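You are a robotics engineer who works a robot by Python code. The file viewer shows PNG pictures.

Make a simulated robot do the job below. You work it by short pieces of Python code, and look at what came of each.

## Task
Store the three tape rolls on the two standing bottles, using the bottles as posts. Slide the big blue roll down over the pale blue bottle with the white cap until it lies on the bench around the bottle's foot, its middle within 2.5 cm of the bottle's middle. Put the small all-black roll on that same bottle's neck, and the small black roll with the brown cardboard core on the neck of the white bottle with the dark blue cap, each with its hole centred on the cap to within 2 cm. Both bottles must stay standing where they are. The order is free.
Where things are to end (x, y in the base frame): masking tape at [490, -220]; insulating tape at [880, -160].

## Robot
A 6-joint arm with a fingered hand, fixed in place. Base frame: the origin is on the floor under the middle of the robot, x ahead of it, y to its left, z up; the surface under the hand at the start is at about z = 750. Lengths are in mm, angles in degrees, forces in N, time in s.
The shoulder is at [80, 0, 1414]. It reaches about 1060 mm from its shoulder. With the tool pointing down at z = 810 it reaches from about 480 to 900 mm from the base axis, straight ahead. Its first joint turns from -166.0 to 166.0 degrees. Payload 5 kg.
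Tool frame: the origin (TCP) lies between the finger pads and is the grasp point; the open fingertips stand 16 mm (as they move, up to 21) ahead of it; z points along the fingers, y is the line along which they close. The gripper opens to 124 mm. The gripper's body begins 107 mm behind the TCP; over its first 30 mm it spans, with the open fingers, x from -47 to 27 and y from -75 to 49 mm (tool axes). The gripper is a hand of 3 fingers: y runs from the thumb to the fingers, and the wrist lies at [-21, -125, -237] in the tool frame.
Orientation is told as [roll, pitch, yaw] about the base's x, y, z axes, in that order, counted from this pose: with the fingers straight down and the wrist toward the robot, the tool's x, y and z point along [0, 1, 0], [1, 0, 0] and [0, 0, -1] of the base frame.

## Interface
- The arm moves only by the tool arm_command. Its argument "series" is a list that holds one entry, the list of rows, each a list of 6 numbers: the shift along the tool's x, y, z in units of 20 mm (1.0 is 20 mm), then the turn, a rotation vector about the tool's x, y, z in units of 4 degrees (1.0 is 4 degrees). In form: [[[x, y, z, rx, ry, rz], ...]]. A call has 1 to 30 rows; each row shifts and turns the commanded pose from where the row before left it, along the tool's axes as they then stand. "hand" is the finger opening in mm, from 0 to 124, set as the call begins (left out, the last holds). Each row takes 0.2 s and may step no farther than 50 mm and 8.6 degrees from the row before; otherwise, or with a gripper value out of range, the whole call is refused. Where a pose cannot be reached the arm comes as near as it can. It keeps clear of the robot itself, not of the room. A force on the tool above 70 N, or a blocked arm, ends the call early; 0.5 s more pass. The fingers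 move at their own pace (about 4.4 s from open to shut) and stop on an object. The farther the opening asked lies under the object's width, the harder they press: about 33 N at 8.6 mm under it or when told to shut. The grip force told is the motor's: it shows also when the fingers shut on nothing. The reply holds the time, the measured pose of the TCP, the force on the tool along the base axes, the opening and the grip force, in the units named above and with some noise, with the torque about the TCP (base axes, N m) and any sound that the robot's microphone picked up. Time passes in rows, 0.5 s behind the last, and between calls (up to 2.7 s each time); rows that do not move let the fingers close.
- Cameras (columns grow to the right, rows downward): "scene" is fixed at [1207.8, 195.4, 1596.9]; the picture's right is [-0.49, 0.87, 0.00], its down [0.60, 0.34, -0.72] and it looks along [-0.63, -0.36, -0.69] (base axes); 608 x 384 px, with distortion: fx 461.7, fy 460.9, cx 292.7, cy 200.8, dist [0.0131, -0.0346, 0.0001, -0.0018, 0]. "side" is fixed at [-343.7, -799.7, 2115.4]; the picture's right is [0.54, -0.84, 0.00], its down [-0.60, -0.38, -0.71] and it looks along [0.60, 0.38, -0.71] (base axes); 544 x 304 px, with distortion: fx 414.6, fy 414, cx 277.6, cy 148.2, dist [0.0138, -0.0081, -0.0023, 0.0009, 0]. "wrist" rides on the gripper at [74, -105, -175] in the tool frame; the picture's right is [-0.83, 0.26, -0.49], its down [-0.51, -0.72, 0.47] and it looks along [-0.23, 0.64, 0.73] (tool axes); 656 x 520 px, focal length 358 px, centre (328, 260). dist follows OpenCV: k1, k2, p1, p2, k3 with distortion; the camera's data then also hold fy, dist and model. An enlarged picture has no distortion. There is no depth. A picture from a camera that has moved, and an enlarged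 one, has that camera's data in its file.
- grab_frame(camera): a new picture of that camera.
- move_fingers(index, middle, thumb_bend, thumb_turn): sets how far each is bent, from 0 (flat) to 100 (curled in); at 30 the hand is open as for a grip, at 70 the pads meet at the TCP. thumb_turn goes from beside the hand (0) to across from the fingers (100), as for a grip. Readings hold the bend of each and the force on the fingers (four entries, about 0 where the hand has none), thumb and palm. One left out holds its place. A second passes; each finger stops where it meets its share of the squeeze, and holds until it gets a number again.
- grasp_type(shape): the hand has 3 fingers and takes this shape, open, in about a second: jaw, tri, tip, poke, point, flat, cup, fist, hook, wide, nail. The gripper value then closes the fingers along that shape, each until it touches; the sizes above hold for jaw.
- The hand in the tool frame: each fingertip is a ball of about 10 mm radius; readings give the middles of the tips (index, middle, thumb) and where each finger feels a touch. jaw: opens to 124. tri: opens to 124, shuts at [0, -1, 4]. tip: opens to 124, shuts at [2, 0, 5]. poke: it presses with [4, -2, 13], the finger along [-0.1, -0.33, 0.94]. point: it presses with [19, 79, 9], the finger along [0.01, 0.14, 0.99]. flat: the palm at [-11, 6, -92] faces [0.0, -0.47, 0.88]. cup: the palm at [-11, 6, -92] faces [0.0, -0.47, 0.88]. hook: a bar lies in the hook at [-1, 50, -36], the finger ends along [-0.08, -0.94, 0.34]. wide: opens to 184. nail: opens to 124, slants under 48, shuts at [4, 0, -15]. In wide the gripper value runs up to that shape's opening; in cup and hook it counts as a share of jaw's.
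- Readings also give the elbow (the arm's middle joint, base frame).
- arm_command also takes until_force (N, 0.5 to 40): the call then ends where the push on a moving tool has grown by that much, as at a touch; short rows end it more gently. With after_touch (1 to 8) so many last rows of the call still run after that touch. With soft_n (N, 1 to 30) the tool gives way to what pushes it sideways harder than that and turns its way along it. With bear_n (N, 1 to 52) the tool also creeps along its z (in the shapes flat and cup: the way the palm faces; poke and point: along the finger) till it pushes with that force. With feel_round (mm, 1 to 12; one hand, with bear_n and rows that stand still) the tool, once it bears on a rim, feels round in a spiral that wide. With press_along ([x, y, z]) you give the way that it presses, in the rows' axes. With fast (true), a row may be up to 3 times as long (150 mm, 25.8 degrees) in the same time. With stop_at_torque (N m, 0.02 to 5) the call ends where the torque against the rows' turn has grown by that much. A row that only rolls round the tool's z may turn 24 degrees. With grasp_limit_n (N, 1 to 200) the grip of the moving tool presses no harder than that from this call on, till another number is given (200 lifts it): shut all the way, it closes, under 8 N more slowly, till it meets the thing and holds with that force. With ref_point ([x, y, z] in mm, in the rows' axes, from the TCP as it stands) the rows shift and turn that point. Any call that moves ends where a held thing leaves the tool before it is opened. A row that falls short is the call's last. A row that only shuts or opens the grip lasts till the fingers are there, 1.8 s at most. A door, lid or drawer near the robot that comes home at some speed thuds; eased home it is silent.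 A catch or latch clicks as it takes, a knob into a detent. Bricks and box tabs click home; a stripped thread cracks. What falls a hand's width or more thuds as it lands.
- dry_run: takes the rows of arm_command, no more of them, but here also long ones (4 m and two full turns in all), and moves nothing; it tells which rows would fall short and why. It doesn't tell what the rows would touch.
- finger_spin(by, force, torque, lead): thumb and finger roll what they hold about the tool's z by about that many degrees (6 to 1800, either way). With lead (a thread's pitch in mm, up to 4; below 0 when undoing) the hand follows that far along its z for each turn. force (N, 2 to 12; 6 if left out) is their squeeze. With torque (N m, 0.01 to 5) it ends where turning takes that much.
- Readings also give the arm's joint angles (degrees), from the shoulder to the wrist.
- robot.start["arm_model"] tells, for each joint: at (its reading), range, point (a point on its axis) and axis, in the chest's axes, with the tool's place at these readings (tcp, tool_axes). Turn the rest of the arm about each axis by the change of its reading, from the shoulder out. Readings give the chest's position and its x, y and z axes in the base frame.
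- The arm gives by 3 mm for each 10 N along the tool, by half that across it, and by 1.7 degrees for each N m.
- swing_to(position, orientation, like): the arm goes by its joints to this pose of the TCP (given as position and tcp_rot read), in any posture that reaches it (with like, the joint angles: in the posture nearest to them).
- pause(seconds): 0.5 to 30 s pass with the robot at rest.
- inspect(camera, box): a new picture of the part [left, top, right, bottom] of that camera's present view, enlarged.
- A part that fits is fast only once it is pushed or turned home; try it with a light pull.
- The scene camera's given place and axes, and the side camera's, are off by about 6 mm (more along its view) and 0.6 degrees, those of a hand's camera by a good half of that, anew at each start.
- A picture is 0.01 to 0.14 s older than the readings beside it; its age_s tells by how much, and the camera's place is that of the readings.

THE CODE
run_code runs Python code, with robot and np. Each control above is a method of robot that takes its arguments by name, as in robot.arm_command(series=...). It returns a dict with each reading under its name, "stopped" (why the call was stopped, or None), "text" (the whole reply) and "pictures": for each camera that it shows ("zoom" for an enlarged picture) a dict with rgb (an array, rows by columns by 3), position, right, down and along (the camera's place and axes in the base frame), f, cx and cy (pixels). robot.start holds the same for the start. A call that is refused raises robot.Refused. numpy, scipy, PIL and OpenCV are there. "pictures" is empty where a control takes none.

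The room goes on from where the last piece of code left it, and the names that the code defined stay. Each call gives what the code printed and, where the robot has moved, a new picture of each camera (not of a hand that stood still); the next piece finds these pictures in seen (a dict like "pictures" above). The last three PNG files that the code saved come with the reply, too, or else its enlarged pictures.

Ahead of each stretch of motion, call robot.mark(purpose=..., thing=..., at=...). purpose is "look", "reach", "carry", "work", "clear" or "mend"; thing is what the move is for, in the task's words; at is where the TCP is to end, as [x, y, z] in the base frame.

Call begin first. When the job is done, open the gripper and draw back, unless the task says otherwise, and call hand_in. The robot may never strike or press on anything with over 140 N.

Request:
begin()

```text
The code runs in /workdir/runs/start0.
clock: 0.0
position: [741.9, 68.6, 1126.7]
tcp_rot: [0.1, 0.0, 0.0]
ft_force: [0.1, 0.3, -0.4]
ft_torque: [0.03, 0.0, 0.0]
opening: 123.8
grip_force: 0.1
shape: jaw
bend: [30.0, 30.0, 30.0, 97.0]
finger forces: [0.0, 0.1, 0.0, 0.0, 0.0, 0.1]
fingertips: [[9.0, 70.7, 3.7], [-15.0, 72.0, 4.2], [0.4, -72.4, 1.5]]
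joint angles: [-5.0, 36.2, 0.0, 105.0, -3.1, -104.3, 3.2]
elbow: [355.0, 22.1, 1104.8]
chest position: [-1.3, 0.2, 1413.5]
chest axes: [[1.0, 0.0, 0.0], [0.0, 1.0, 0.0], [0.0, 0.0, 1.0]]
at 0 s; pictures: scene, wrist, side
```

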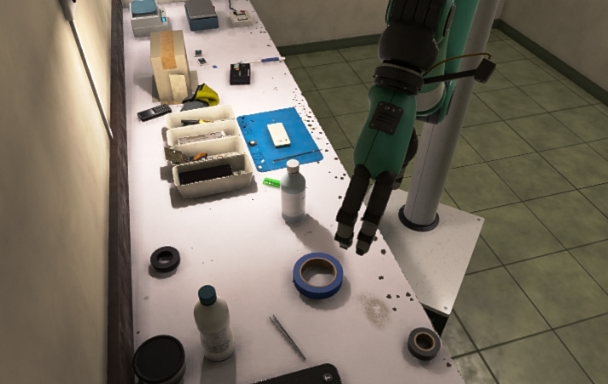

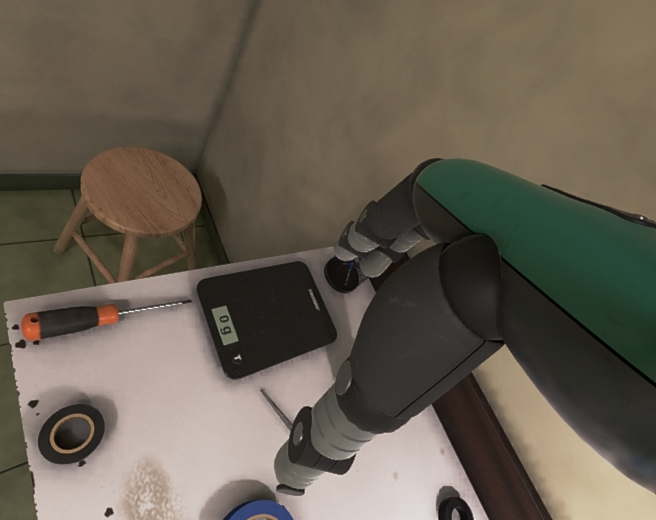

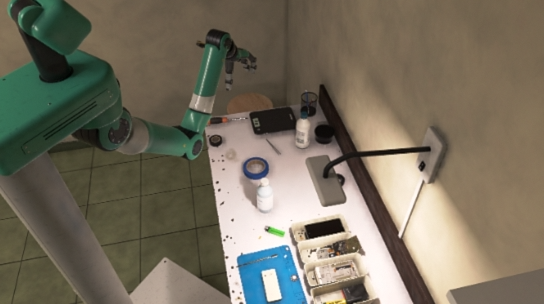

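```python
from PIL import Image
import json
print(robot.start.keys())
for k,v in robot.start.items():
    if k not in('pictures','text'): print(k,v)
for k,p in robot.start['pictures'].items():
    print(k,{a:b for a,b in p.items() if a!='rgb'})
z1=robot.inspect(camera='scene',box=[240,140,380,310])
z2=robot.inspect(camera='scene',box=[120,230,280,384])
z3=robot.inspect(camera='scene',box=[380,300,470,384])
for z in (z1,z2,z3):
    p=z['pictures']['zoom']; print(p['rgb'].shape,{a:b for a,b in p.items() if a!='rgb'})
```

```text
dict_keys(['stopped', 'text', 'clock', 'position', 'tcp_rot', 'ft_force', 'ft_torque', 'opening', 'grip_force', 'shape', 'bend', 'finger forces', 'fingertips', 'joint angles', 'elbow', 'chest position', 'chest axes', 'pictures', 'arm_model'])
stopped None
clock 0.0
position [741.9, 68.6, 1126.7]
tcp_rot [0.1, 0.0, 0.0]
ft_force [0.1, 0.3, -0.4]
ft_torque [0.03, 0.0, 0.0]
opening 123.8
grip_force 0.1
shape jaw
bend [30.0, 30.0, 30.0, 97.0]
finger forces [0.0, 0.1, 0.0, 0.0, 0.0, 0.1]
fingertips [[9.0, 70.7, 3.7], [-15.0, 72.0, 4.2], [0.4, -72.4, 1.5]]
joint angles [-5.0, 36.2, 0.0, 105.0, -3.1, -104.3, 3.2]
elbow [355.0, 22.1, 1104.8]
chest position [-1.3, 0.2, 1413.5]
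chest axes [[1.0, 0.0, 0.0], [0.0, 1.0, 0.0], [0.0, 0.0, 1.0]]
arm_model {'at': [-5.01, 36.21, 0.0, 104.99, -3.11, -104.29, 3.23], 'range': [[-164.0, 164.0], [-66.0, 124.0], [0.0, 0.0], [2.0, 147.0], [-164.0, 164.0], [-115.0, 55.0], [-172.0, 172.0]], 'point': [[80.0, 0.0, 106.9], [80.0, 0.0, 0.2], [153.2, 6.4, -100.3], [356.0, 24.2, -311.2], [460.3, 33.3, -244.3], [616.5, 47.0, -49.3], [658.6, 47.0, -105.2]], 'axis': [[0.0, 0.0, -1.0], [0.0873, -0.9962, 0.0], [0.0, 0.0, 0.0], [0.0873, -0.9962, 0.0], [0.6242, 0.0547, 0.7794], [0.0451, -0.9984, 0.034], [0.6018, 0.0, -0.7986]], 'slides': [False, False, False, False, False, False, False], 'tcp': [741.3, 68.4, -286.7], 'tool_axes': [[0.0, 1.0, 0.0], [1.0, 0.0, 0.0], [0.0, 0.0, -1.0]]}
scene {'position': array([1207.8,  195.4, 1596.9]), 'right': array([-0.492 ,  0.8706,  0.    ]), 'down': array([ 0.6004,  0.3393, -0.7242]), 'along': array([-0.6305, -0.3563, -0.6896]), 'f': 461.7, 'cx': 292.7, 'cy': 200.8, 'fy': 460.9, 'dist': array([ 0.0131, -0.0346,  0.0001, -0.0018,  0.    ]), 'model': 'radial', 'age_s': 0.033}
wrist {'position': array([ 636. ,  141.2, 1300.2]), 'right': array([ 0.2616, -0.8306,  0.4916]), 'down': array([-0.722 , -0.5065, -0.4715]), 'along': array([ 0.6405, -0.2316, -0.7321]), 'f': 358.5, 'cx': 328.0, 'cy': 260.0, 'age_s': 0.021}
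side {'position': array([-343.7, -799.7, 2115.4]), 'right': array([ 0.5357, -0.8444,  0.    ]), 'down': array([-0.5974, -0.379 , -0.7068]), 'along': array([ 0.5968,  0.3786, -0.7074]), 'f': 414.6, 'cx': 277.6, 'cy': 148.2, 'fy': 414.0, 'dist': array([ 0.0138, -0.0081, -0.0023,  0.0009,  0.    ]), 'model': 'radial', 'age_s': 0.044}
(384, 608, 3) {'position': array([1207.8,  195.4, 1596.9]), 'right': array([-0.492 ,  0.8706,  0.    ]), 'down': array([ 0.6004,  0.3393, -0.7242]), 'along': array([-0.6305, -0.3563, -0.6896]), 'f': 1041.2, 'cx': 264.8, 'cy': 137.3, 'age_s': 0.033}
(384, 608, 3) {'position': array([1207.8,  195.4, 1596.9]), 'right': array([-0.492 ,  0.8706,  0.    ]), 'down': array([ 0.6004,  0.3393, -0.7242]), 'along': array([-0.6305, -0.3563, -0.6896]), 'f': 1151.0, 'cx': 534.1, 'cy': -72.8, 'age_s': 0.033}
(384, 608, 3) {'position': array([1207.8,  195.4, 1596.9]), 'right': array([-0.492 ,  0.8706,  0.    ]), 'down': array([ 0.6004,  0.3393, -0.7242]), 'along': array([-0.6305, -0.3563, -0.6896]), 'f': 2103.4, 'cx': -299.8, 'cy': -452.7, 'age_s': 0.033}
at 0 s; pictures: 002_zoom.png, 003_zoom.png, 004_zoom.png
```

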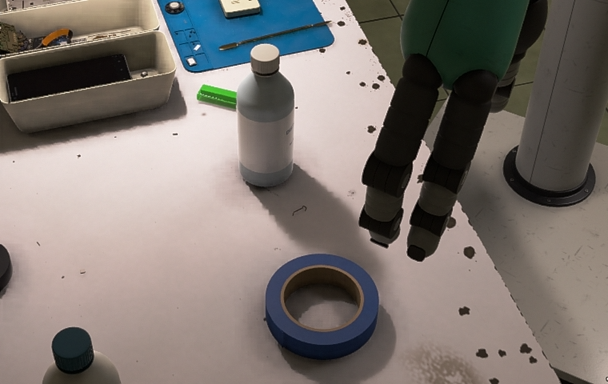

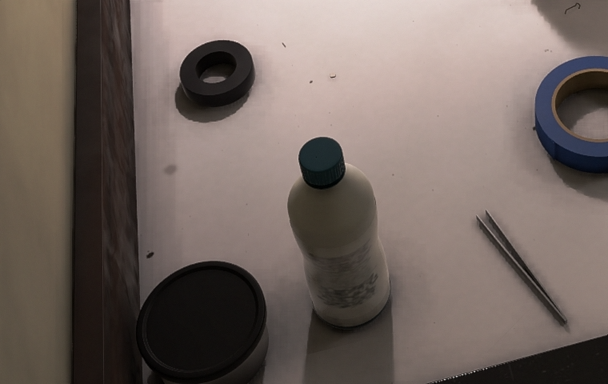

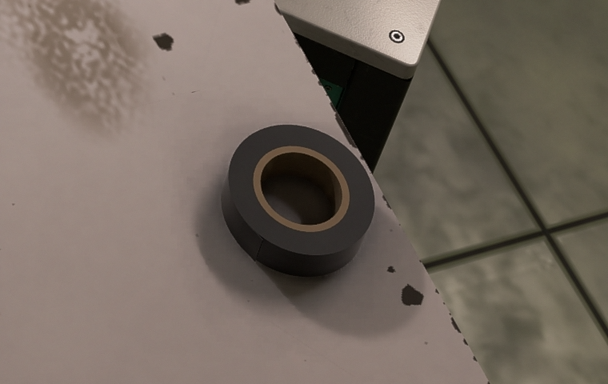

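```python
import cv2
def ray(p,u,v):
    if 'dist' in p and p.get('dist') is not None:
        K=np.array([[p['f'],0,p['cx']],[0,p.get('fy',p['f']),p['cy']],[0,0,1]])
        x,y=cv2.undistortPoints(np.array([[[u,v]]],float),K,np.array(p['dist'],float))[0,0]
    else:
        x=(u-p['cx'])/p['f'];y=(v-p['cy'])/p['f']
    d=np.array(p['along'])+x*np.array(p['right'])+y*np.array(p['down'])
    return np.array(p['position'],float),d/np.linalg.norm(d)
def onz(p,u,v,z):
    o,d=ray(p,u,v); return o+d*(z-o[2])/d[2]
def proj(p,P):
    P=np.atleast_2d(P)-np.array(p['position'])
    x=P@np.array(p['right']);y=P@np.array(p['down']);z=P@np.array(p['along'])
    x=x/z;y=y/z
    if 'dist' in p and p.get('dist') is not None:
        k1,k2,p1,p2,k3=p['dist'];r2=x*x+y*y;k=1+k1*r2+k2*r2**2+k3*r2**3
        x,y=x*k+2*p1*x*y+p2*(r2+2*x*x),y*k+p1*(r2+2*y*y)+2*p2*x*y
    return np.c_[p['cx']+p['f']*x,p['cy']+p.get('fy',p['f'])*y]
def tri(rays):
    A=np.zeros((3,3));b=np.zeros(3)
    for o,d in rays:
        M=np.eye(3)-np.outer(d,d);A+=M;b+=M@o
    P=np.linalg.solve(A,b)
    return P,[float(np.linalg.norm(np.cross(P-o,d))) for o,d in rays]
np.set_printoptions(precision=1,suppress=True)
S=robot.start['pictures']
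print('pale foot',onz(S['scene'],293,214,750),onz(S['side'],265,206,750))
print('white foot',onz(S['scene'],219,349,750),onz(S['side'],302,144,750))
print('blue',onz(S['scene'],318,272,775),onz(S['side'],255,166,775))
print('black',onz(S['scene'],165,257,768))
print('core',onz(S['scene'],424,341,768),onz(S['side'],215,139,768),onz(S['wrist'],71,433,768))
def zoom(cam,u,v,w):
    W,H={'scene':(608,384),'side':(544,304),'wrist':(656,520)}[cam]
    h=w*H/W
    return robot.inspect(camera=cam,box=[u-w/2,v-h/2,u+w/2,v+h/2])['pictures']['zoom']
Z={}
Z['side_all']=zoom('side',280,160,200)
Z['side_pale']=zoom('side',262,186,110)
Z['side_white']=zoom('side',305,130,90)
```

```text
pale foot [ 476.2 -217.1  750. ] [ 498.1 -204.6  750. ]
white foot [ 877.6 -159.1  750. ] [ 893.3 -150.8  750. ]
blue [628.6 -67.3 775. ] [640.8 -57.9 775. ]
black [ 758.4 -396.3  768. ]
core [672.1 190.5 768. ] [687.  202.5 768. ] [678.4 189.6 768. ]
at 0 s; pictures: 005_zoom.png, 006_zoom.png, 007_zoom.png
```

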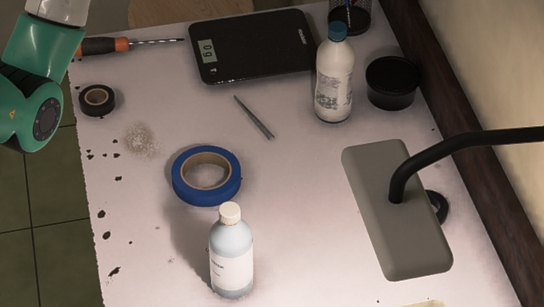

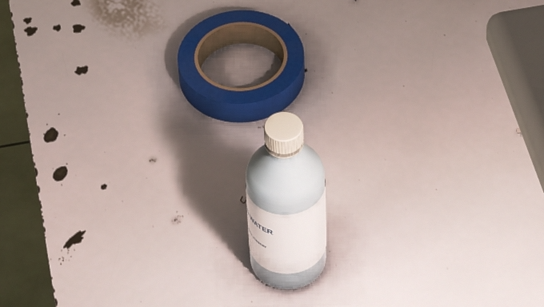

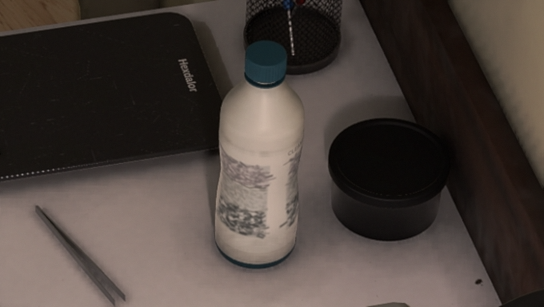

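```python
Z['sc_blue']=zoom('scene',318,276,101)
Z['sc_black']=zoom('scene',165,260,80)
Z['sc_pale']=zoom('scene',293,192,116)
```

```text
at 0 s; pictures: 008_zoom.png, 009_zoom.png, 010_zoom.png
```

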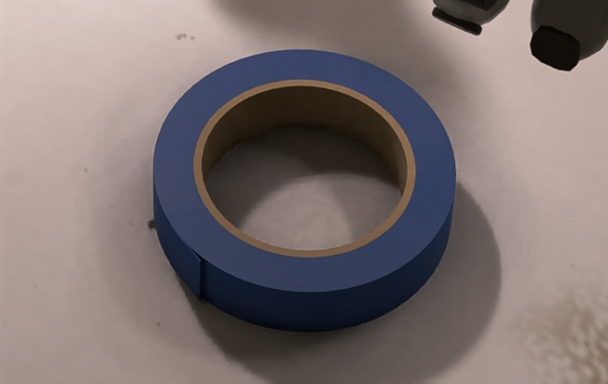

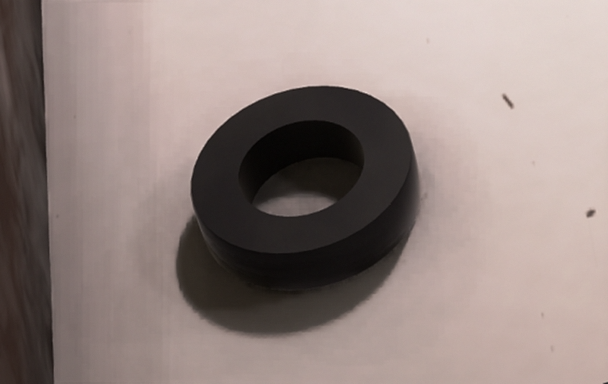

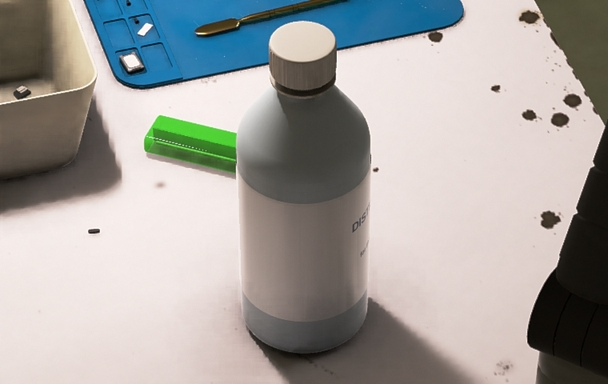

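```python
Z['sc_white']=zoom('scene',214,323,135)
Z['sc_core']=zoom('scene',424,344,80)
Z['wr_core']=zoom('wrist',72,434,120)
```

```text
at 0 s; pictures: 011_zoom.png, 012_zoom.png, 013_zoom.png
```

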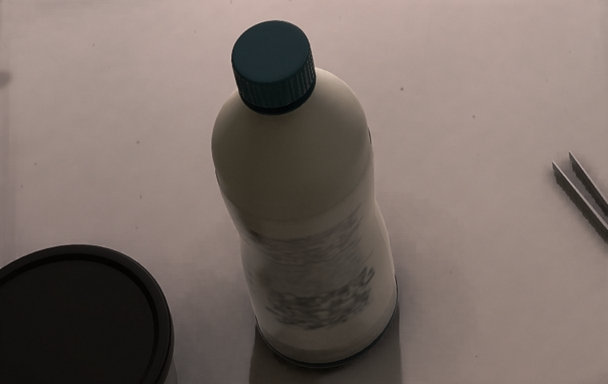

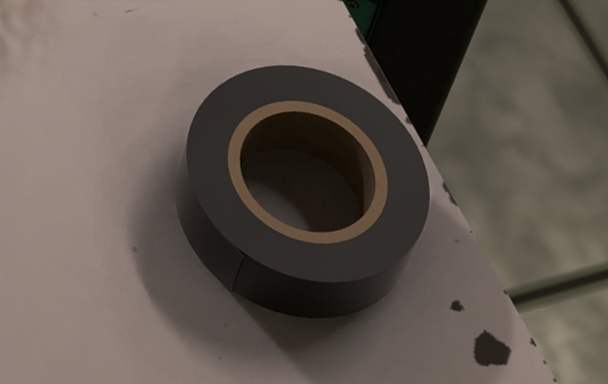

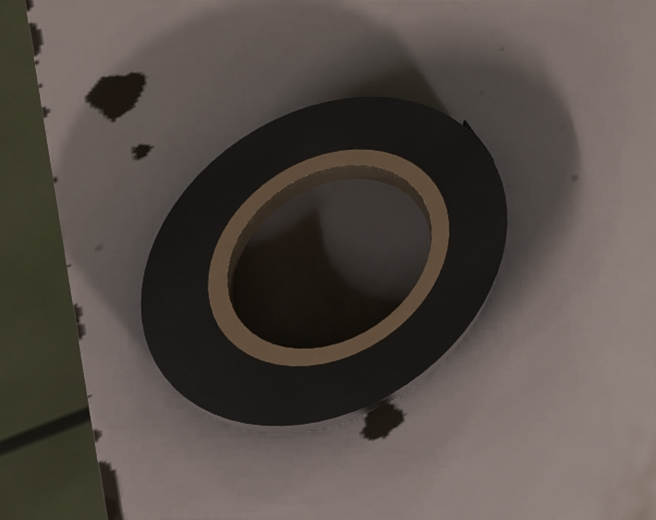

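```python
Z['si_core']=zoom('side',222,143,70)
Z['si_blue']=zoom('side',257,172,70)
Z['si_lamp']=zoom('side',370,180,220)
```

```text
at 0 s; pictures: 014_zoom.png, 015_zoom.png, 016_zoom.png
```

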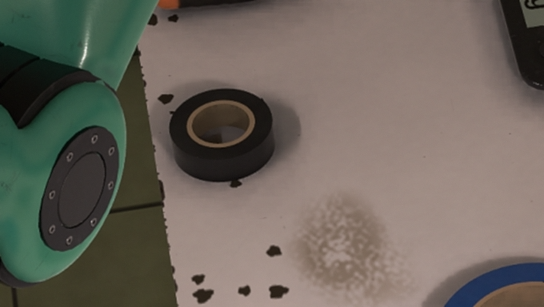

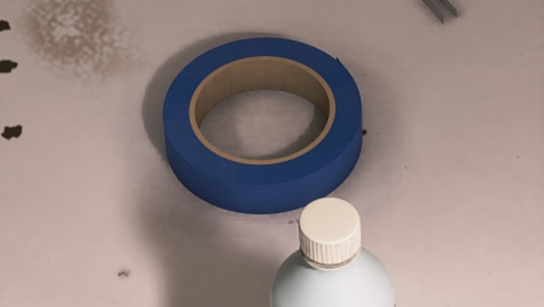

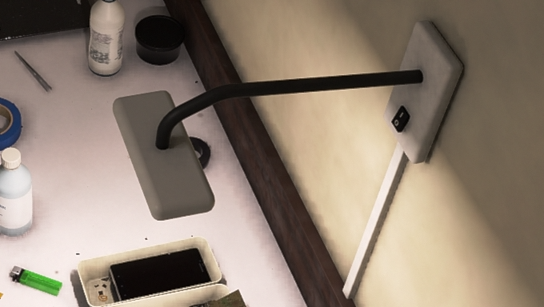

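```python
obs={
'core':[('sc_core',307,172),('wr_core',328,257),('si_core',221,123)],
'spotA':[('sc_core',491,349),('wr_core',116,94),('si_core',166,98)],
'spotB':[('sc_core',457,305),('wr_core',141,151)],
'spotC':[('wr_core',382,419),('si_core',236,183)],
'blue':[('sc_blue',304,168),('si_blue',262,110)],
'palecap':[('sc_pale',302,41),('si_blue',329,219)],
'whitecap':[('sc_white',271,51),('side_white',266,54)],
}
for k,o in obs.items():
    print(k,*tri([ray(Z[a],u,v) for a,u,v in o]))
print('cable foot',tri([ray(S['scene'],112,138),ray(Z['si_lamp'],348,295)]))
print('mount low',tri([ray(S['scene'],69,20),ray(Z['si_lamp'],410,160)]))
for z in (1100,1200,1300,1400,1500):
    P=[onz(Z['si_lamp'],u,v,z) for u,v in ((113,98),(170,90),(215,208),(155,220))]
    print(z,np.array(P).tolist().__class__(np.round(P).tolist()),proj(S['scene'],np.array(P)).round().tolist())
Z['sc_top']=zoom('scene',150,90,300)
Z['sc_hand']=zoom('scene',380,180,260)
Z['si_hand']=zoom('side',225,70,160)
```

```text
core [678.5 190.2 779.1] [1.8429674887320266, 2.841746638261141, 1.4791859805357737]
spotA [692.  245.6 760.9] [1.9214229658518482, 3.2847781195106105, 1.7174764898264618]
spotB [683.9 234.4 757.5] [2.32524286717793, 2.3252428671779772]
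spotC [656.  162.8 763.7] [1.1952661881429536, 1.1952661881428113]
blue [634.5 -65.3 782.7] [0.7304628499879025, 0.7304628499878689]
palecap [ 486.8 -212.9  927.4] [0.6899635636330448, 0.6899635636332111]
whitecap [ 880.5 -157.3  948.6] [1.3263849111667503, 1.3263849111666035]
cable foot (array([ 565.3, -727.6,  865.6]), [4.244179815147572, 4.244179815147503])
mount low (array([ 559.6, -743.2, 1177.9]), [0.3073267107559535, 0.3073267107557414])
1100 [[525.0, -360.0, 1100.0], [581.0, -419.0, 1100.0], [429.0, -560.0, 1100.0], [373.0, -506.0, 1100.0]] [[222.0, 87.0], [183.0, 92.0], [177.0, 48.0], [210.0, 44.0]]
1200 [[440.0, -404.0, 1200.0], [490.0, -457.0, 1200.0], [353.0, -583.0, 1200.0], [303.0, -535.0, 1200.0]] [[224.0, 22.0], [189.0, 25.0], [183.0, -7.0], [213.0, -10.0]]
1300 [[354.0, -447.0, 1300.0], [398.0, -494.0, 1300.0], [277.0, -607.0, 1300.0], [232.0, -564.0, 1300.0]] [[226.0, -44.0], [195.0, -42.0], [189.0, -63.0], [216.0, -65.0]]
1400 [[269.0, -490.0, 1400.0], [307.0, -531.0, 1400.0], [201.0, -631.0, 1400.0], [162.0, -593.0, 1400.0]] [[228.0, -109.0], [201.0, -107.0], [195.0, -120.0], [219.0, -121.0]]
1500 [[183.0, -533.0, 1500.0], [216.0, -569.0, 1500.0], [125.0, -654.0, 1500.0], [91.0, -622.0, 1500.0]] [[231.0, -172.0], [208.0, -171.0], [202.0, -176.0], [222.0, -177.0]]
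Traceback (most recent call last):
  File "code6", line 18, in <module>
    Z['sc_top']=zoom('scene',150,90,300)
                ~~~~^^^^^^^^^^^^^^^^^^^^
  File "code2", line 37, in zoom
    return robot.inspect(camera=cam,box=[u-w/2,v-h/2,u+w/2,v+h/2])['pictures']['zoom']
           ~~~~~~~~~~~~~^^^^^^^^^^^^^^^^^^^^^^^^^^^^^^^^^^^^^^^^^^
Refused: -4.736842105263165 is not a number from 0 to 384
at 0 s; pictures: none, as the robot has not moved
```

```python
def zoom(cam,u,v,w):
    W,H={'scene':(608,384),'side':(544,304),'wrist':(656,520)}[cam]
    h=w*H/W
    u=min(max(u,w/2),W-w/2);v=min(max(v,h/2),H-h/2)
    b=[max(0,u-w/2),max(0,v-h/2),min(W,u+w/2),min(H,v+h/2)]
    p=robot.inspect(camera=cam,box=[float(x) for x in b])['pictures']['zoom'];p['cam']=cam
    return p
def show(p,name,gamma=0.6,scale=1.5,pts=None,curves=None):
    im=(255*(p['rgb']/255.)**gamma).astype(np.uint8)
    im=cv2.resize(im,None,fx=scale,fy=scale,interpolation=cv2.INTER_CUBIC)
    if pts is not None:
        for u,v in pts: cv2.drawMarker(im,(int(round(u*scale)),int(round(v*scale))),(255,0,0),cv2.MARKER_CROSS,10,1)
    if curves is not None:
        for c in curves:
            for u,v in c:
                if abs(u)<5000 and abs(v)<5000: cv2.circle(im,(int(round(u*scale)),int(round(v*scale))),1,(0,255,0),-1)
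    Image.fromarray(im).save(name)
from scipy.spatial.transform import Rotation as Rot
R0=np.array([[0,1,0],[1,0,0],[0,0,-1]],float).T
def Rof(rpy): return Rot.from_euler('xyz',rpy,degrees=True).as_matrix()@R0
def rpyof(R): return Rot.from_matrix(R@R0.T).as_euler('xyz',degrees=True)
st=robot.start
tips=np.array(st['position'])+np.array(st['fingertips'])@Rof(st['tcp_rot']).T
Z['sc_hand']=zoom('scene',380,170,300)
Z['sc_tips']=zoom('scene',365,215,140)
Z['si_hand']=zoom('side',232,64,130)
show(Z['sc_hand'],'a.png',0.5,pts=proj(Z['sc_hand'],tips));show(Z['sc_tips'],'b.png',0.45,pts=proj(Z['sc_tips'],tips));show(Z['si_hand'],'c.png',0.5,pts=proj(Z['si_hand'],tips))
```

```text
at 0 s; pictures: a.png, b.png, c.png
```

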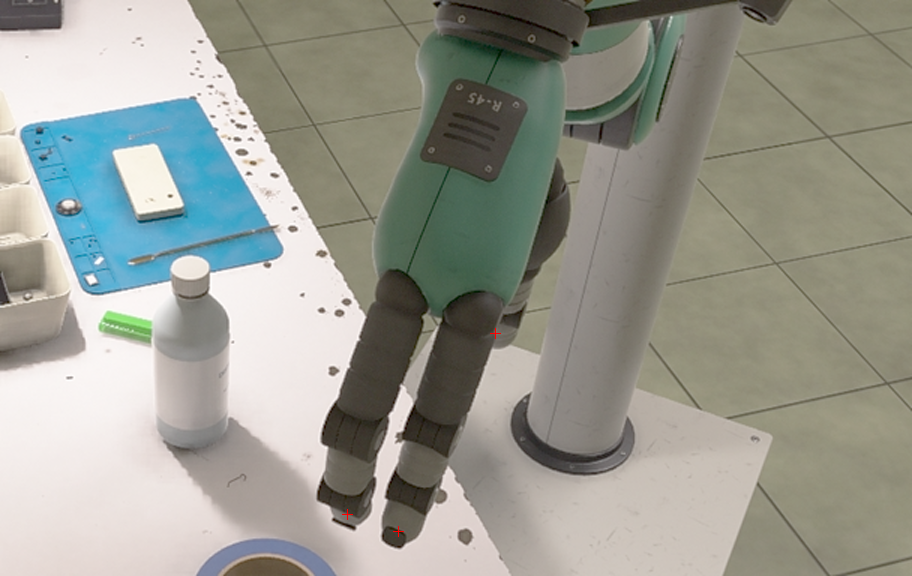

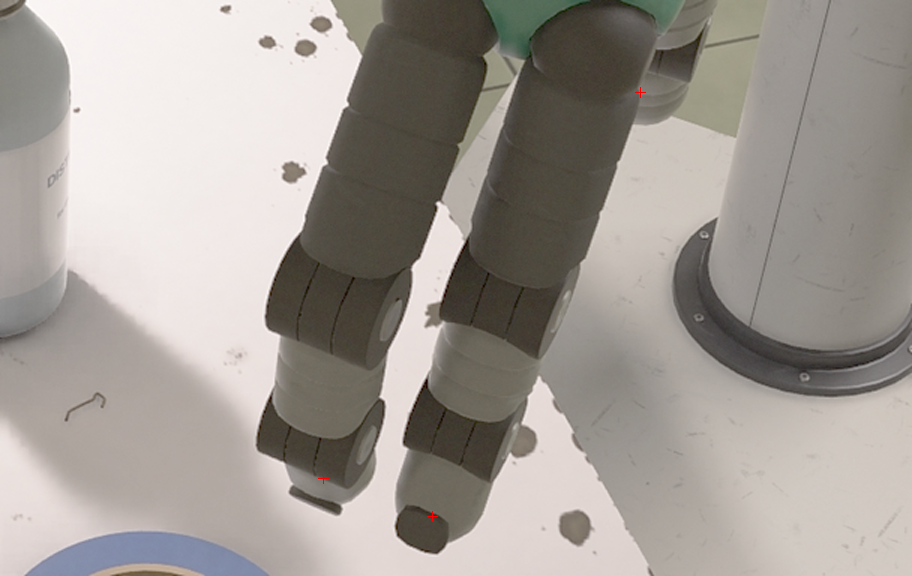

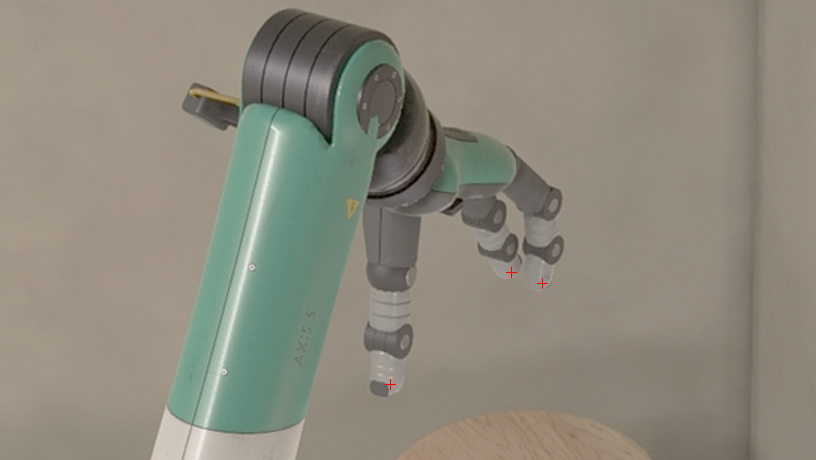

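```python
from scipy.optimize import least_squares
from scipy.ndimage import map_coordinates,gaussian_filter
for k in Z:
    Z[k]['cam']={'sc':'scene','si':'side','wr':'wrist'}[k[:2]]
Z['sc_palecap']=zoom('scene',293,167,60)
Z['sc_whitecap']=zoom('scene',207,296,60)
Z['si_whitecap']=zoom('side',304,116,50)
def circ(c,r,a0=0,a1=360,n=90):
    a=np.radians(np.linspace(a0,a1,n,endpoint=False))
    return np.array(c)+r*np.c_[np.cos(a),np.sin(a),0*a]
def edges(p,c,r,a0=0,a1=360,n=72,w=6,sig=1.0,minG=1.0):
    P=proj(p,circ(c,r,a0,a1,n));Q=proj(p,circ(c,r,a0+0.5,a1+0.5,n))
    T=Q-P;T/=np.linalg.norm(T,axis=1)[:,None];N=np.c_[T[:,1],-T[:,0]]
    im=gaussian_filter(p['rgb'].astype(float),(sig,sig,0))
    s=np.arange(-w,w+.01,.25);out=[]
    for a,nn in zip(P,N):
        L=a+s[:,None]*nn
        if L.min()<1 or L[:,0].max()>im.shape[1]-2 or L[:,1].max()>im.shape[0]-2: continue
        pr=np.stack([map_coordinates(im[...,k],[L[:,1],L[:,0]],order=1) for k in range(3)],1)
        g=np.linalg.norm(np.gradient(gaussian_filter(pr,(2,0)),axis=0),axis=1)*4
        i=g.argmax()
        if 1<i<len(s)-2 and g[i]>minG: out.append(L[i])
    return np.array(out)
def backz(p,E,z): return np.array([onz(p,u,v,z) for u,v in E])
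def fitc(p,E,c,r,fixr=False):
    B=backz(p,E,c[2])
    f=lambda x:np.hypot(B[:,0]-x[0],B[:,1]-x[1])-(r if fixr else x[2])
    s=least_squares(f,[c[0],c[1],r],loss='cauchy',f_scale=0.2)
    return np.array([s.x[0],s.x[1],c[2]]),s.x[2],f(s.x)
EDG={}
def auto(key,name,uv,z,r,a0=0,a1=360,w=7):
    p=Z[key];c=onz(p,*uv,z)
    for ww in (w,4,3):
        E=edges(p,c,r,a0,a1,w=ww);c,r,res=fitc(p,E,c,r)
    ok=abs(res)<0.6
    EDG[(key,name)]=E[ok]
    print(key,name,c,'D=%.1f'%(2*r),ok.sum(),'rms %.2f'%res[ok].std())
    return c,r
auto('sc_blue','blue_o',(304,168),783,54);auto('sc_blue','blue_m',(304,165),783,40,w=4);auto('sc_blue','blue_i',(304,165),783,37,w=4)
auto('si_blue','blue_o',(262,110),783,54);auto('si_blue','blue_m',(262,110),783,40.3,w=3)
auto('sc_core','core_o',(307,171),779,31);auto('sc_core','core_m',(307,171),779,20.3);auto('sc_core','core_i',(307,171),779,17.2,w=4)
auto('wr_core','core_o',(329,256),779,31);auto('wr_core','core_m',(329,256),779,20.3);auto('wr_core','core_i',(329,256),779,17.2)
auto('si_core','core_m',(221,123),779,20.3,w=3)
auto('sc_black','black_o',(302,167),776,31,w=9);auto('sc_black','black_i',(302,167),776,17.5,w=9)
p=Z['sc_palecap'];auto('sc_palecap','pcap',proj(p,onz(Z['sc_pale'],302,41,927))[0],927,14.5)
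auto('si_blue','pcap',(329,219),927,14.5,w=3)
p=Z['sc_whitecap'];auto('sc_whitecap','wcap',proj(p,onz(Z['sc_white'],271,51,948))[0],948,14.5)
p=Z['si_whitecap'];auto('si_whitecap','wcap',proj(p,onz(Z['side_white'],266,54,948))[0],948,14.5,w=4)
for k,n in zip(('sc_palecap','sc_whitecap','sc_black'),'abc'):
    show(Z[k],n+'.png',0.6,curves=[e for (kk,_),e in EDG.items() if kk==k])
```

```text
sc_blue blue_o [633.3 -65.1 783. ] D=110.8 70 rms 0.12
sc_blue blue_m [633.3 -65.2 783. ] D=81.2 72 rms 0.08
sc_blue blue_i [633.3 -65.2 783. ] D=75.2 72 rms 0.07
si_blue blue_o [635.2 -65.7 783. ] D=111.8 67 rms 0.15
si_blue blue_m [635.2 -65.6 783. ] D=82.1 72 rms 0.10
sc_core core_o [679.3 191.5 779. ] D=61.3 72 rms 0.07
sc_core core_m [679.3 191.5 779. ] D=40.3 72 rms 0.04
sc_core core_i [679.3 191.5 779. ] D=34.2 72 rms 0.04
wr_core core_o [678.1 187.2 779. ] D=60.5 72 rms 0.09
wr_core core_m [678.1 187.2 779. ] D=39.9 72 rms 0.02
wr_core core_i [678.1 187.2 779. ] D=33.8 72 rms 0.04
si_core core_m [679.  192.4 779. ] D=40.8 72 rms 0.10
sc_black black_o [ 762.5 -391.7  776. ] D=65.0 67 rms 0.15
sc_black black_i [ 762.5 -391.7  776. ] D=37.3 71 rms 0.12
sc_palecap pcap [ 485.9 -212.6  927. ] D=28.5 72 rms 0.17
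si_blue pcap [ 486.7 -213.8  927. ] D=29.4 59 rms 0.26
sc_whitecap wcap [ 879.5 -156.8  948. ] D=28.1 72 rms 0.17
si_whitecap wcap [ 883.1 -157.1  948. ] D=28.6 58 rms 0.15
at 0 s; pictures: a.png, b.png, c.png
```

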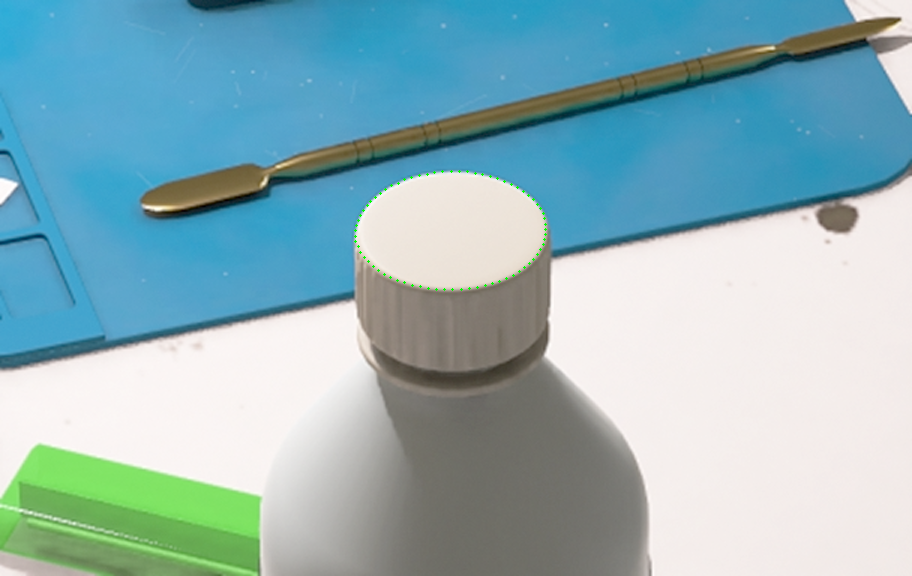

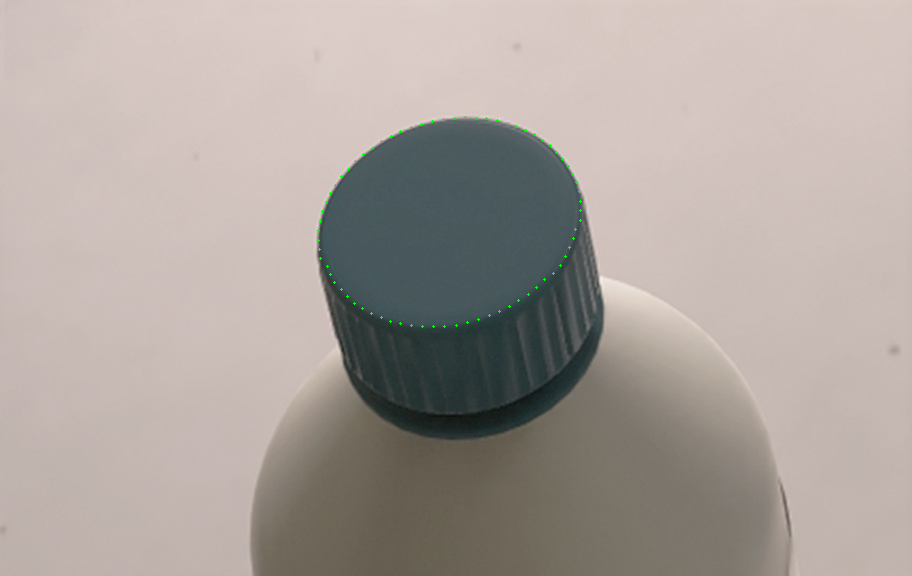

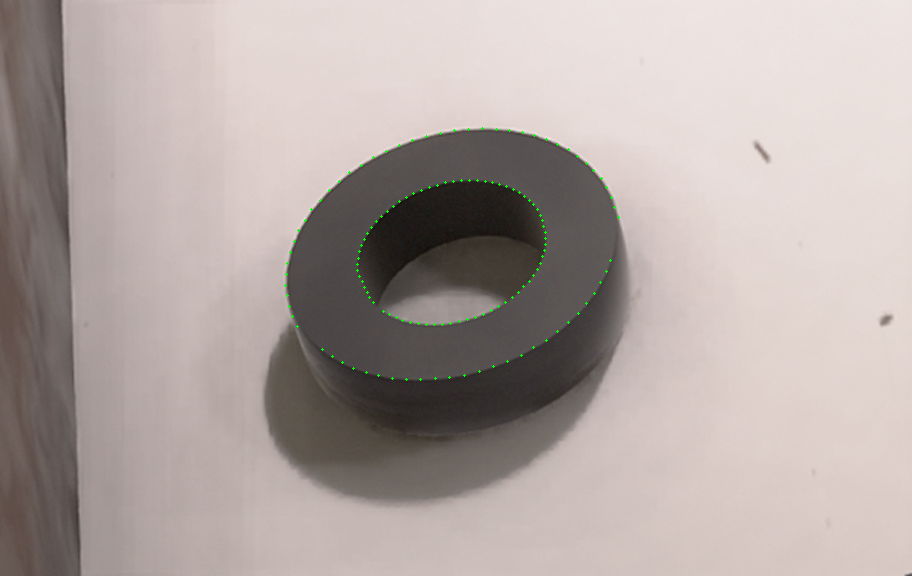

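```python
def scan_h(p,c,r,a0,a1,hs):
    im=gaussian_filter(p['rgb'].astype(float).mean(2),1.0);out=[]
    for h in hs:
        A=proj(p,circ(np.array(c)-[0,0,h-.3],r,a0,a1,30));B=proj(p,circ(np.array(c)-[0,0,h+.3],r,a0,a1,30))
        out.append(abs((map_coordinates(im,A.T[::-1],order=1)-map_coordinates(im,B.T[::-1],order=1)).mean()))
    return hs[int(np.argmax(out))]
hs=np.arange(10,35,.1)
print('blue h',scan_h(Z['sc_blue'],[633.3,-65.15,783],55.4,-10,60,hs),scan_h(Z['si_blue'],[635.2,-65.6,783],55.9,190,230,hs))
print('core h',scan_h(Z['sc_core'],[679.3,191.5,779],30.65,-50,30,hs))
print('black h',scan_h(Z['sc_black'],[762.5,-391.7,776],18.65,200,260,hs))
def rad_at(p,u,v,c):
    o,d=ray(p,u,v);t=((np.array(c[:2])-o[:2])@d[:2])/(d[:2]@d[:2]);P=o+t*d
    return round(float(np.hypot(*(P[:2]-c[:2]))),1),round(float(P[2]),1)
pc=np.array([485.9,-212.6])
print([rad_at(Z['sc_palecap'],u/1.5,v/1.5,pc) for u,v in ((355,240),(551,240),(357,310),(549,310),(358,335),(549,335),(368,365),(545,358),(300,428),(610,415),(270,480),(640,470),(260,530),(649,520))])
print([rad_at(Z['sc_pale'],u,v,pc) for u,v in ((237,170),(371,170),(241,300),(368,300))])
wc=np.array([879.5,-156.8])
print([rad_at(Z['sc_whitecap'],u/1.5,v/1.5,wc) for u,v in ((319,260),(583,200),(338,340),(600,280),(343,365),(604,315))])
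show(Z['sc_pale'],'a.png',0.7,curves=[proj(Z['sc_pale'],circ([*pc,z],r)) for z,r in((759,29),(870,30.5),(927,14.5),(908,14.7))])
show(Z['sc_white'],'b.png',0.6,curves=[proj(Z['sc_white'],circ([*wc,z],r)) for z,r in((759,30),(885,30),(948,14.5),(929,14.7))])
show(Z['side_white'],'c.png',0.6,curves=[proj(Z['side_white'],circ([883.1,-157.1,z],r)) for z,r in((759,30),(885,30),(948,14.5),(929,14.7))])
sc=S['scene']
for n,(u,v,z) in dict(lighter=(272,183,765),binFR=(251,178,810),binFL=(180,190,810),matFR=(322,160,760),wallA=(131,200,759),wallB=(135,340,759),edgeA=(350,178,759),edgeB=(455,370,759),jar=(159,358,810),tweez=(273,317,760),tweez2=(305,358,760)).items(): print(n,onz(sc,u,v,z))
```

```text
blue h 24.599999999999948 24.89999999999995
core h 18.79999999999997
black h 17.699999999999974
[(14.6, 925.2), (15.2, 925.2), (14.4, 911.5), (15.0, 911.5), (14.3, 906.5), (15.0, 906.5), (12.8, 900.5), (14.5, 901.9), (23.5, 888.1), (24.6, 890.8), (28.3, 877.7), (29.5, 879.8), (30.1, 867.4), (31.1, 869.5)]
[(30.0, 851.7), (31.8, 851.8), (29.6, 767.0), (32.0, 767.1)]
[(14.7, 947.3), (14.7, 946.2), (14.7, 932.0), (14.8, 930.8), (14.8, 927.2), (14.5, 924.1)]
lighter [ 413.6 -318.1  765. ]
binFR [ 466.6 -348.2  810. ]
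binFL [ 594.  -478.8  810. ]
matFR [ 251.3 -247.6  760. ]
wallA [ 648.2 -609.1  759. ]
wallB [ 947.3 -312.6  759. ]
edgeA [ 283.3 -144.2  759. ]
edgeB [696.3 260.9 759. ]
jar [ 968.8 -218.3  810. ]
tweez [ 767.9 -100.1  760. ]
tweez2 [815.3   1.1 760. ]
at 0 s; pictures: a.png, b.png, c.png
```

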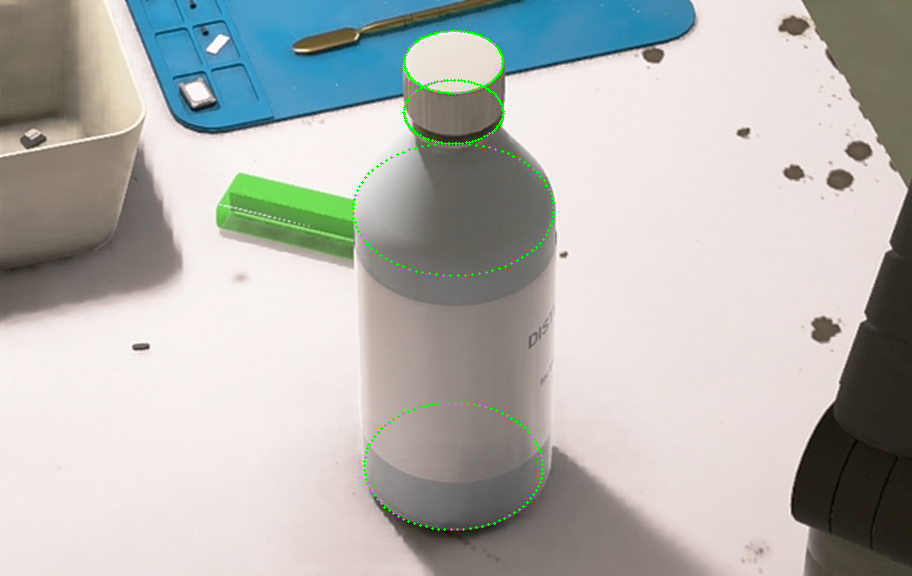

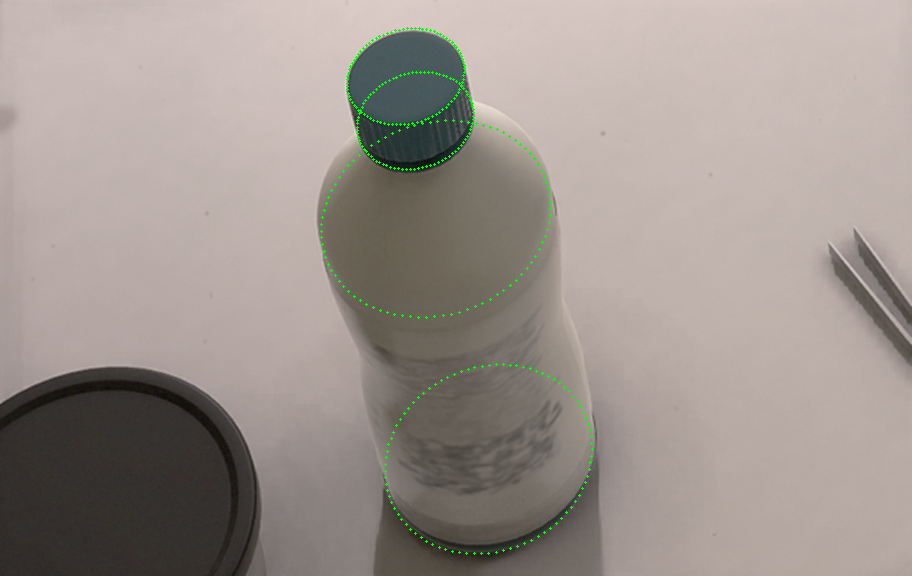

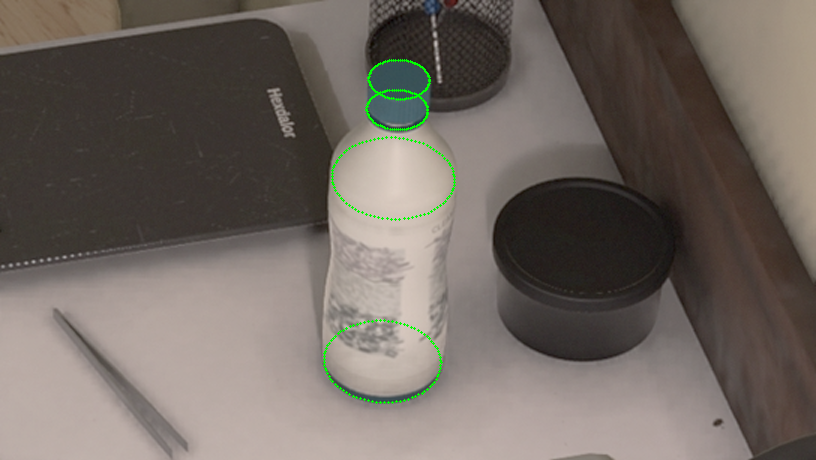

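```python
AM=st['arm_model'];CH=np.array([0,0,1413.5])
def fk(q):
    R=np.eye(3);t=np.zeros(3);pts=[]
    for i in range(7):
        a=np.array(AM['axis'][i]);p=np.array(AM['point'][i]);pts.append(R@p+t+CH)
        if not a.any(): continue
        Ri=Rot.from_rotvec(a/np.linalg.norm(a)*np.radians(q[i]-AM['at'][i])).as_matrix()
        t=t+R@(p-Ri@p);R=R@Ri
    return R@np.array(AM['tcp'])+t+CH,R@np.array(AM['tool_axes']).T,np.array(pts)
IDX=[0,1,3,4,5,6]
def ik(P,R,q0=None):
    q0=np.array(AM['at'] if q0 is None else q0,float);rg=np.array(AM['range'])[IDX]
    def f(x):
        q=np.zeros(7);q[IDX]=x;p,r,_=fk(q)
        return np.r_[p-P,Rot.from_matrix(r@R.T).as_rotvec()*300]
    s=least_squares(f,np.clip(q0[IDX],rg[:,0]+.1,rg[:,1]-.1),bounds=(rg[:,0],rg[:,1]))
    q=np.zeros(7);q[IDX]=s.x;return q,np.linalg.norm(s.fun)
def ori(yaw,th=0,lean=0):
    # th>0: tool +x tips upward ; lean>0: finger side rises
    return Rot.from_euler('z',yaw,degrees=True).as_matrix()@Rot.from_euler('y',-lean,degrees=True).as_matrix()@Rot.from_euler('x',th,degrees=True).as_matrix()@R0
def rows_from(poses,p0,r0):
    rows=[]
    for p,r in poses:
        rows.append([float(v) for v in np.r_[r0.T@(p-p0)/20,np.degrees(Rot.from_matrix(r0.T@r).as_rotvec())/4]]);p0,r0=p,r
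    return rows
CP=np.array([741.5,68.5,1126.8]);CR=Rof([0,0,0])
plan=[('core',[680,189,772],ori(0)),('up',[760,60,990],ori(-10)),('white',[880,-159,930],ori(-30)),('up',[800,-130,1000],ori(-35,10)),('blue',[636,-67,778],ori(-45,40,4)),('up',[600,-100,990],ori(-45,40,4)),('over',[488,-217,980],ori(-45,40,4)),('pale',[488,-217,778],ori(-45,40,4)),('up',[488,-217,990],ori(-45,40,4)),('up',[700,-350,950],ori(0,-10,3)),('black',[763,-395,771],ori(5,-15,3)),('up',[700,-350,950],ori(5,-15,3)),('neck',[488,-217,910],ori(-20,-15,3))]
q=None
for n,p,r in plan:
    q,e=ik(np.array(p,float),r,q);pts=fk(q)[2];print(n,q,'err %.1f'%e,'elbow',pts[3],'wrist',pts[5])
print(robot.dry_run(series=[rows_from([(np.array(p,float),r) for _,p,r in plan],CP,CR)])['text'])
print('column',onz(sc,420,216,15))
Z['sc_wall']=zoom('scene',140,230,220);Z['si_wall']=zoom('side',335,115,110)
show(Z['sc_wall'],'a.png');show(Z['si_wall'],'b.png')
```

```text
core [-19.4  13.3   0.   81.4 -13.4 -60.   22.5] err 0.0 elbow [ 206.3   44.6 1019. ] wrist [ 555.2  167.6 1009.4]
up [ -6.3  27.2   0.   95.3  -9.7 -86.7  13.7] err 0.0 elbow [ 303.8   24.5 1062.9] wrist [ 633.4   60.6 1227.4]
white [  9.6  45.    0.   54.2 -13.4 -64.5  22.4] err 0.0 elbow [ 396.8  -53.5 1148.2] wrist [ 761.2 -115.1 1167.4]
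up [ 10.6  31.9   0.   87.8  -7.1 -82.2  26.3] err 0.0 elbow [ 328.5  -46.7 1082.4] wrist [ 662.  -109.4 1230.1]
blue [ 14.8  -7.3   0.   94.1  13.  -32.4  35.3] err 0.0 elbow [ 67.2   3.4 997.1] wrist [420.2 -90.2 937. ]
up [ 22.   -6.7   0.  127.1  14.  -66.7  36.5] err 0.0 elbow [ 71.4   3.5 997. ] wrist [ 384.2 -123.2 1149. ]
over [ 51.3 -10.2   0.  128.7  36.8 -76.1  11.4] err 0.0 elbow [ 58.3  27.1 998.3] wrist [ 272.2 -240.2 1139. ]
pale [ 51.3 -13.3   0.   99.5  47.7 -51.8 -12.6] err 0.0 elbow [  44.4   44.5 1000.8] wrist [ 272.2 -240.2  937. ]
up [ 51.3  -9.6   0.  129.9  36.5 -77.5  12.5] err 0.0 elbow [ 61.1  23.7 998. ] wrist [ 272.2 -240.2 1149. ]
up [ 34.3  28.4   0.   85.5  14.8 -75.5 -36.2] err 0.0 elbow [ 271.9 -131.1 1067.7] wrist [ 562.9 -329.9 1180.7]
black [ 34.   42.9   0.   31.4  24.2 -36.4 -58.4] err 0.0 elbow [ 338.3 -174.2 1136.9] wrist [ 623.  -366.3  999. ]
up [ 33.8  27.3   0.   86.9  14.5 -74.3 -42.3] err 0.0 elbow [ 267.6 -125.6 1063.3] wrist [ 560.  -321.3 1178. ]
neck [ 24.2  -8.3   0.  126.8  -9.4 -77.1 -10.3] err 0.0 elbow [ 61.    8.5 997.4] wrist [ 373.3 -131.9 1138. ]
every row is in reach
fingertips at the last pose, as now bent (base frame): [[557.0, -234.0, 908.0], [550.0, -257.0, 913.0], [420.0, -193.0, 904.0]]
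column [-447.2  -37.2   15. ]
at 0 s; pictures: scene, wrist, side, a.png, b.png
```

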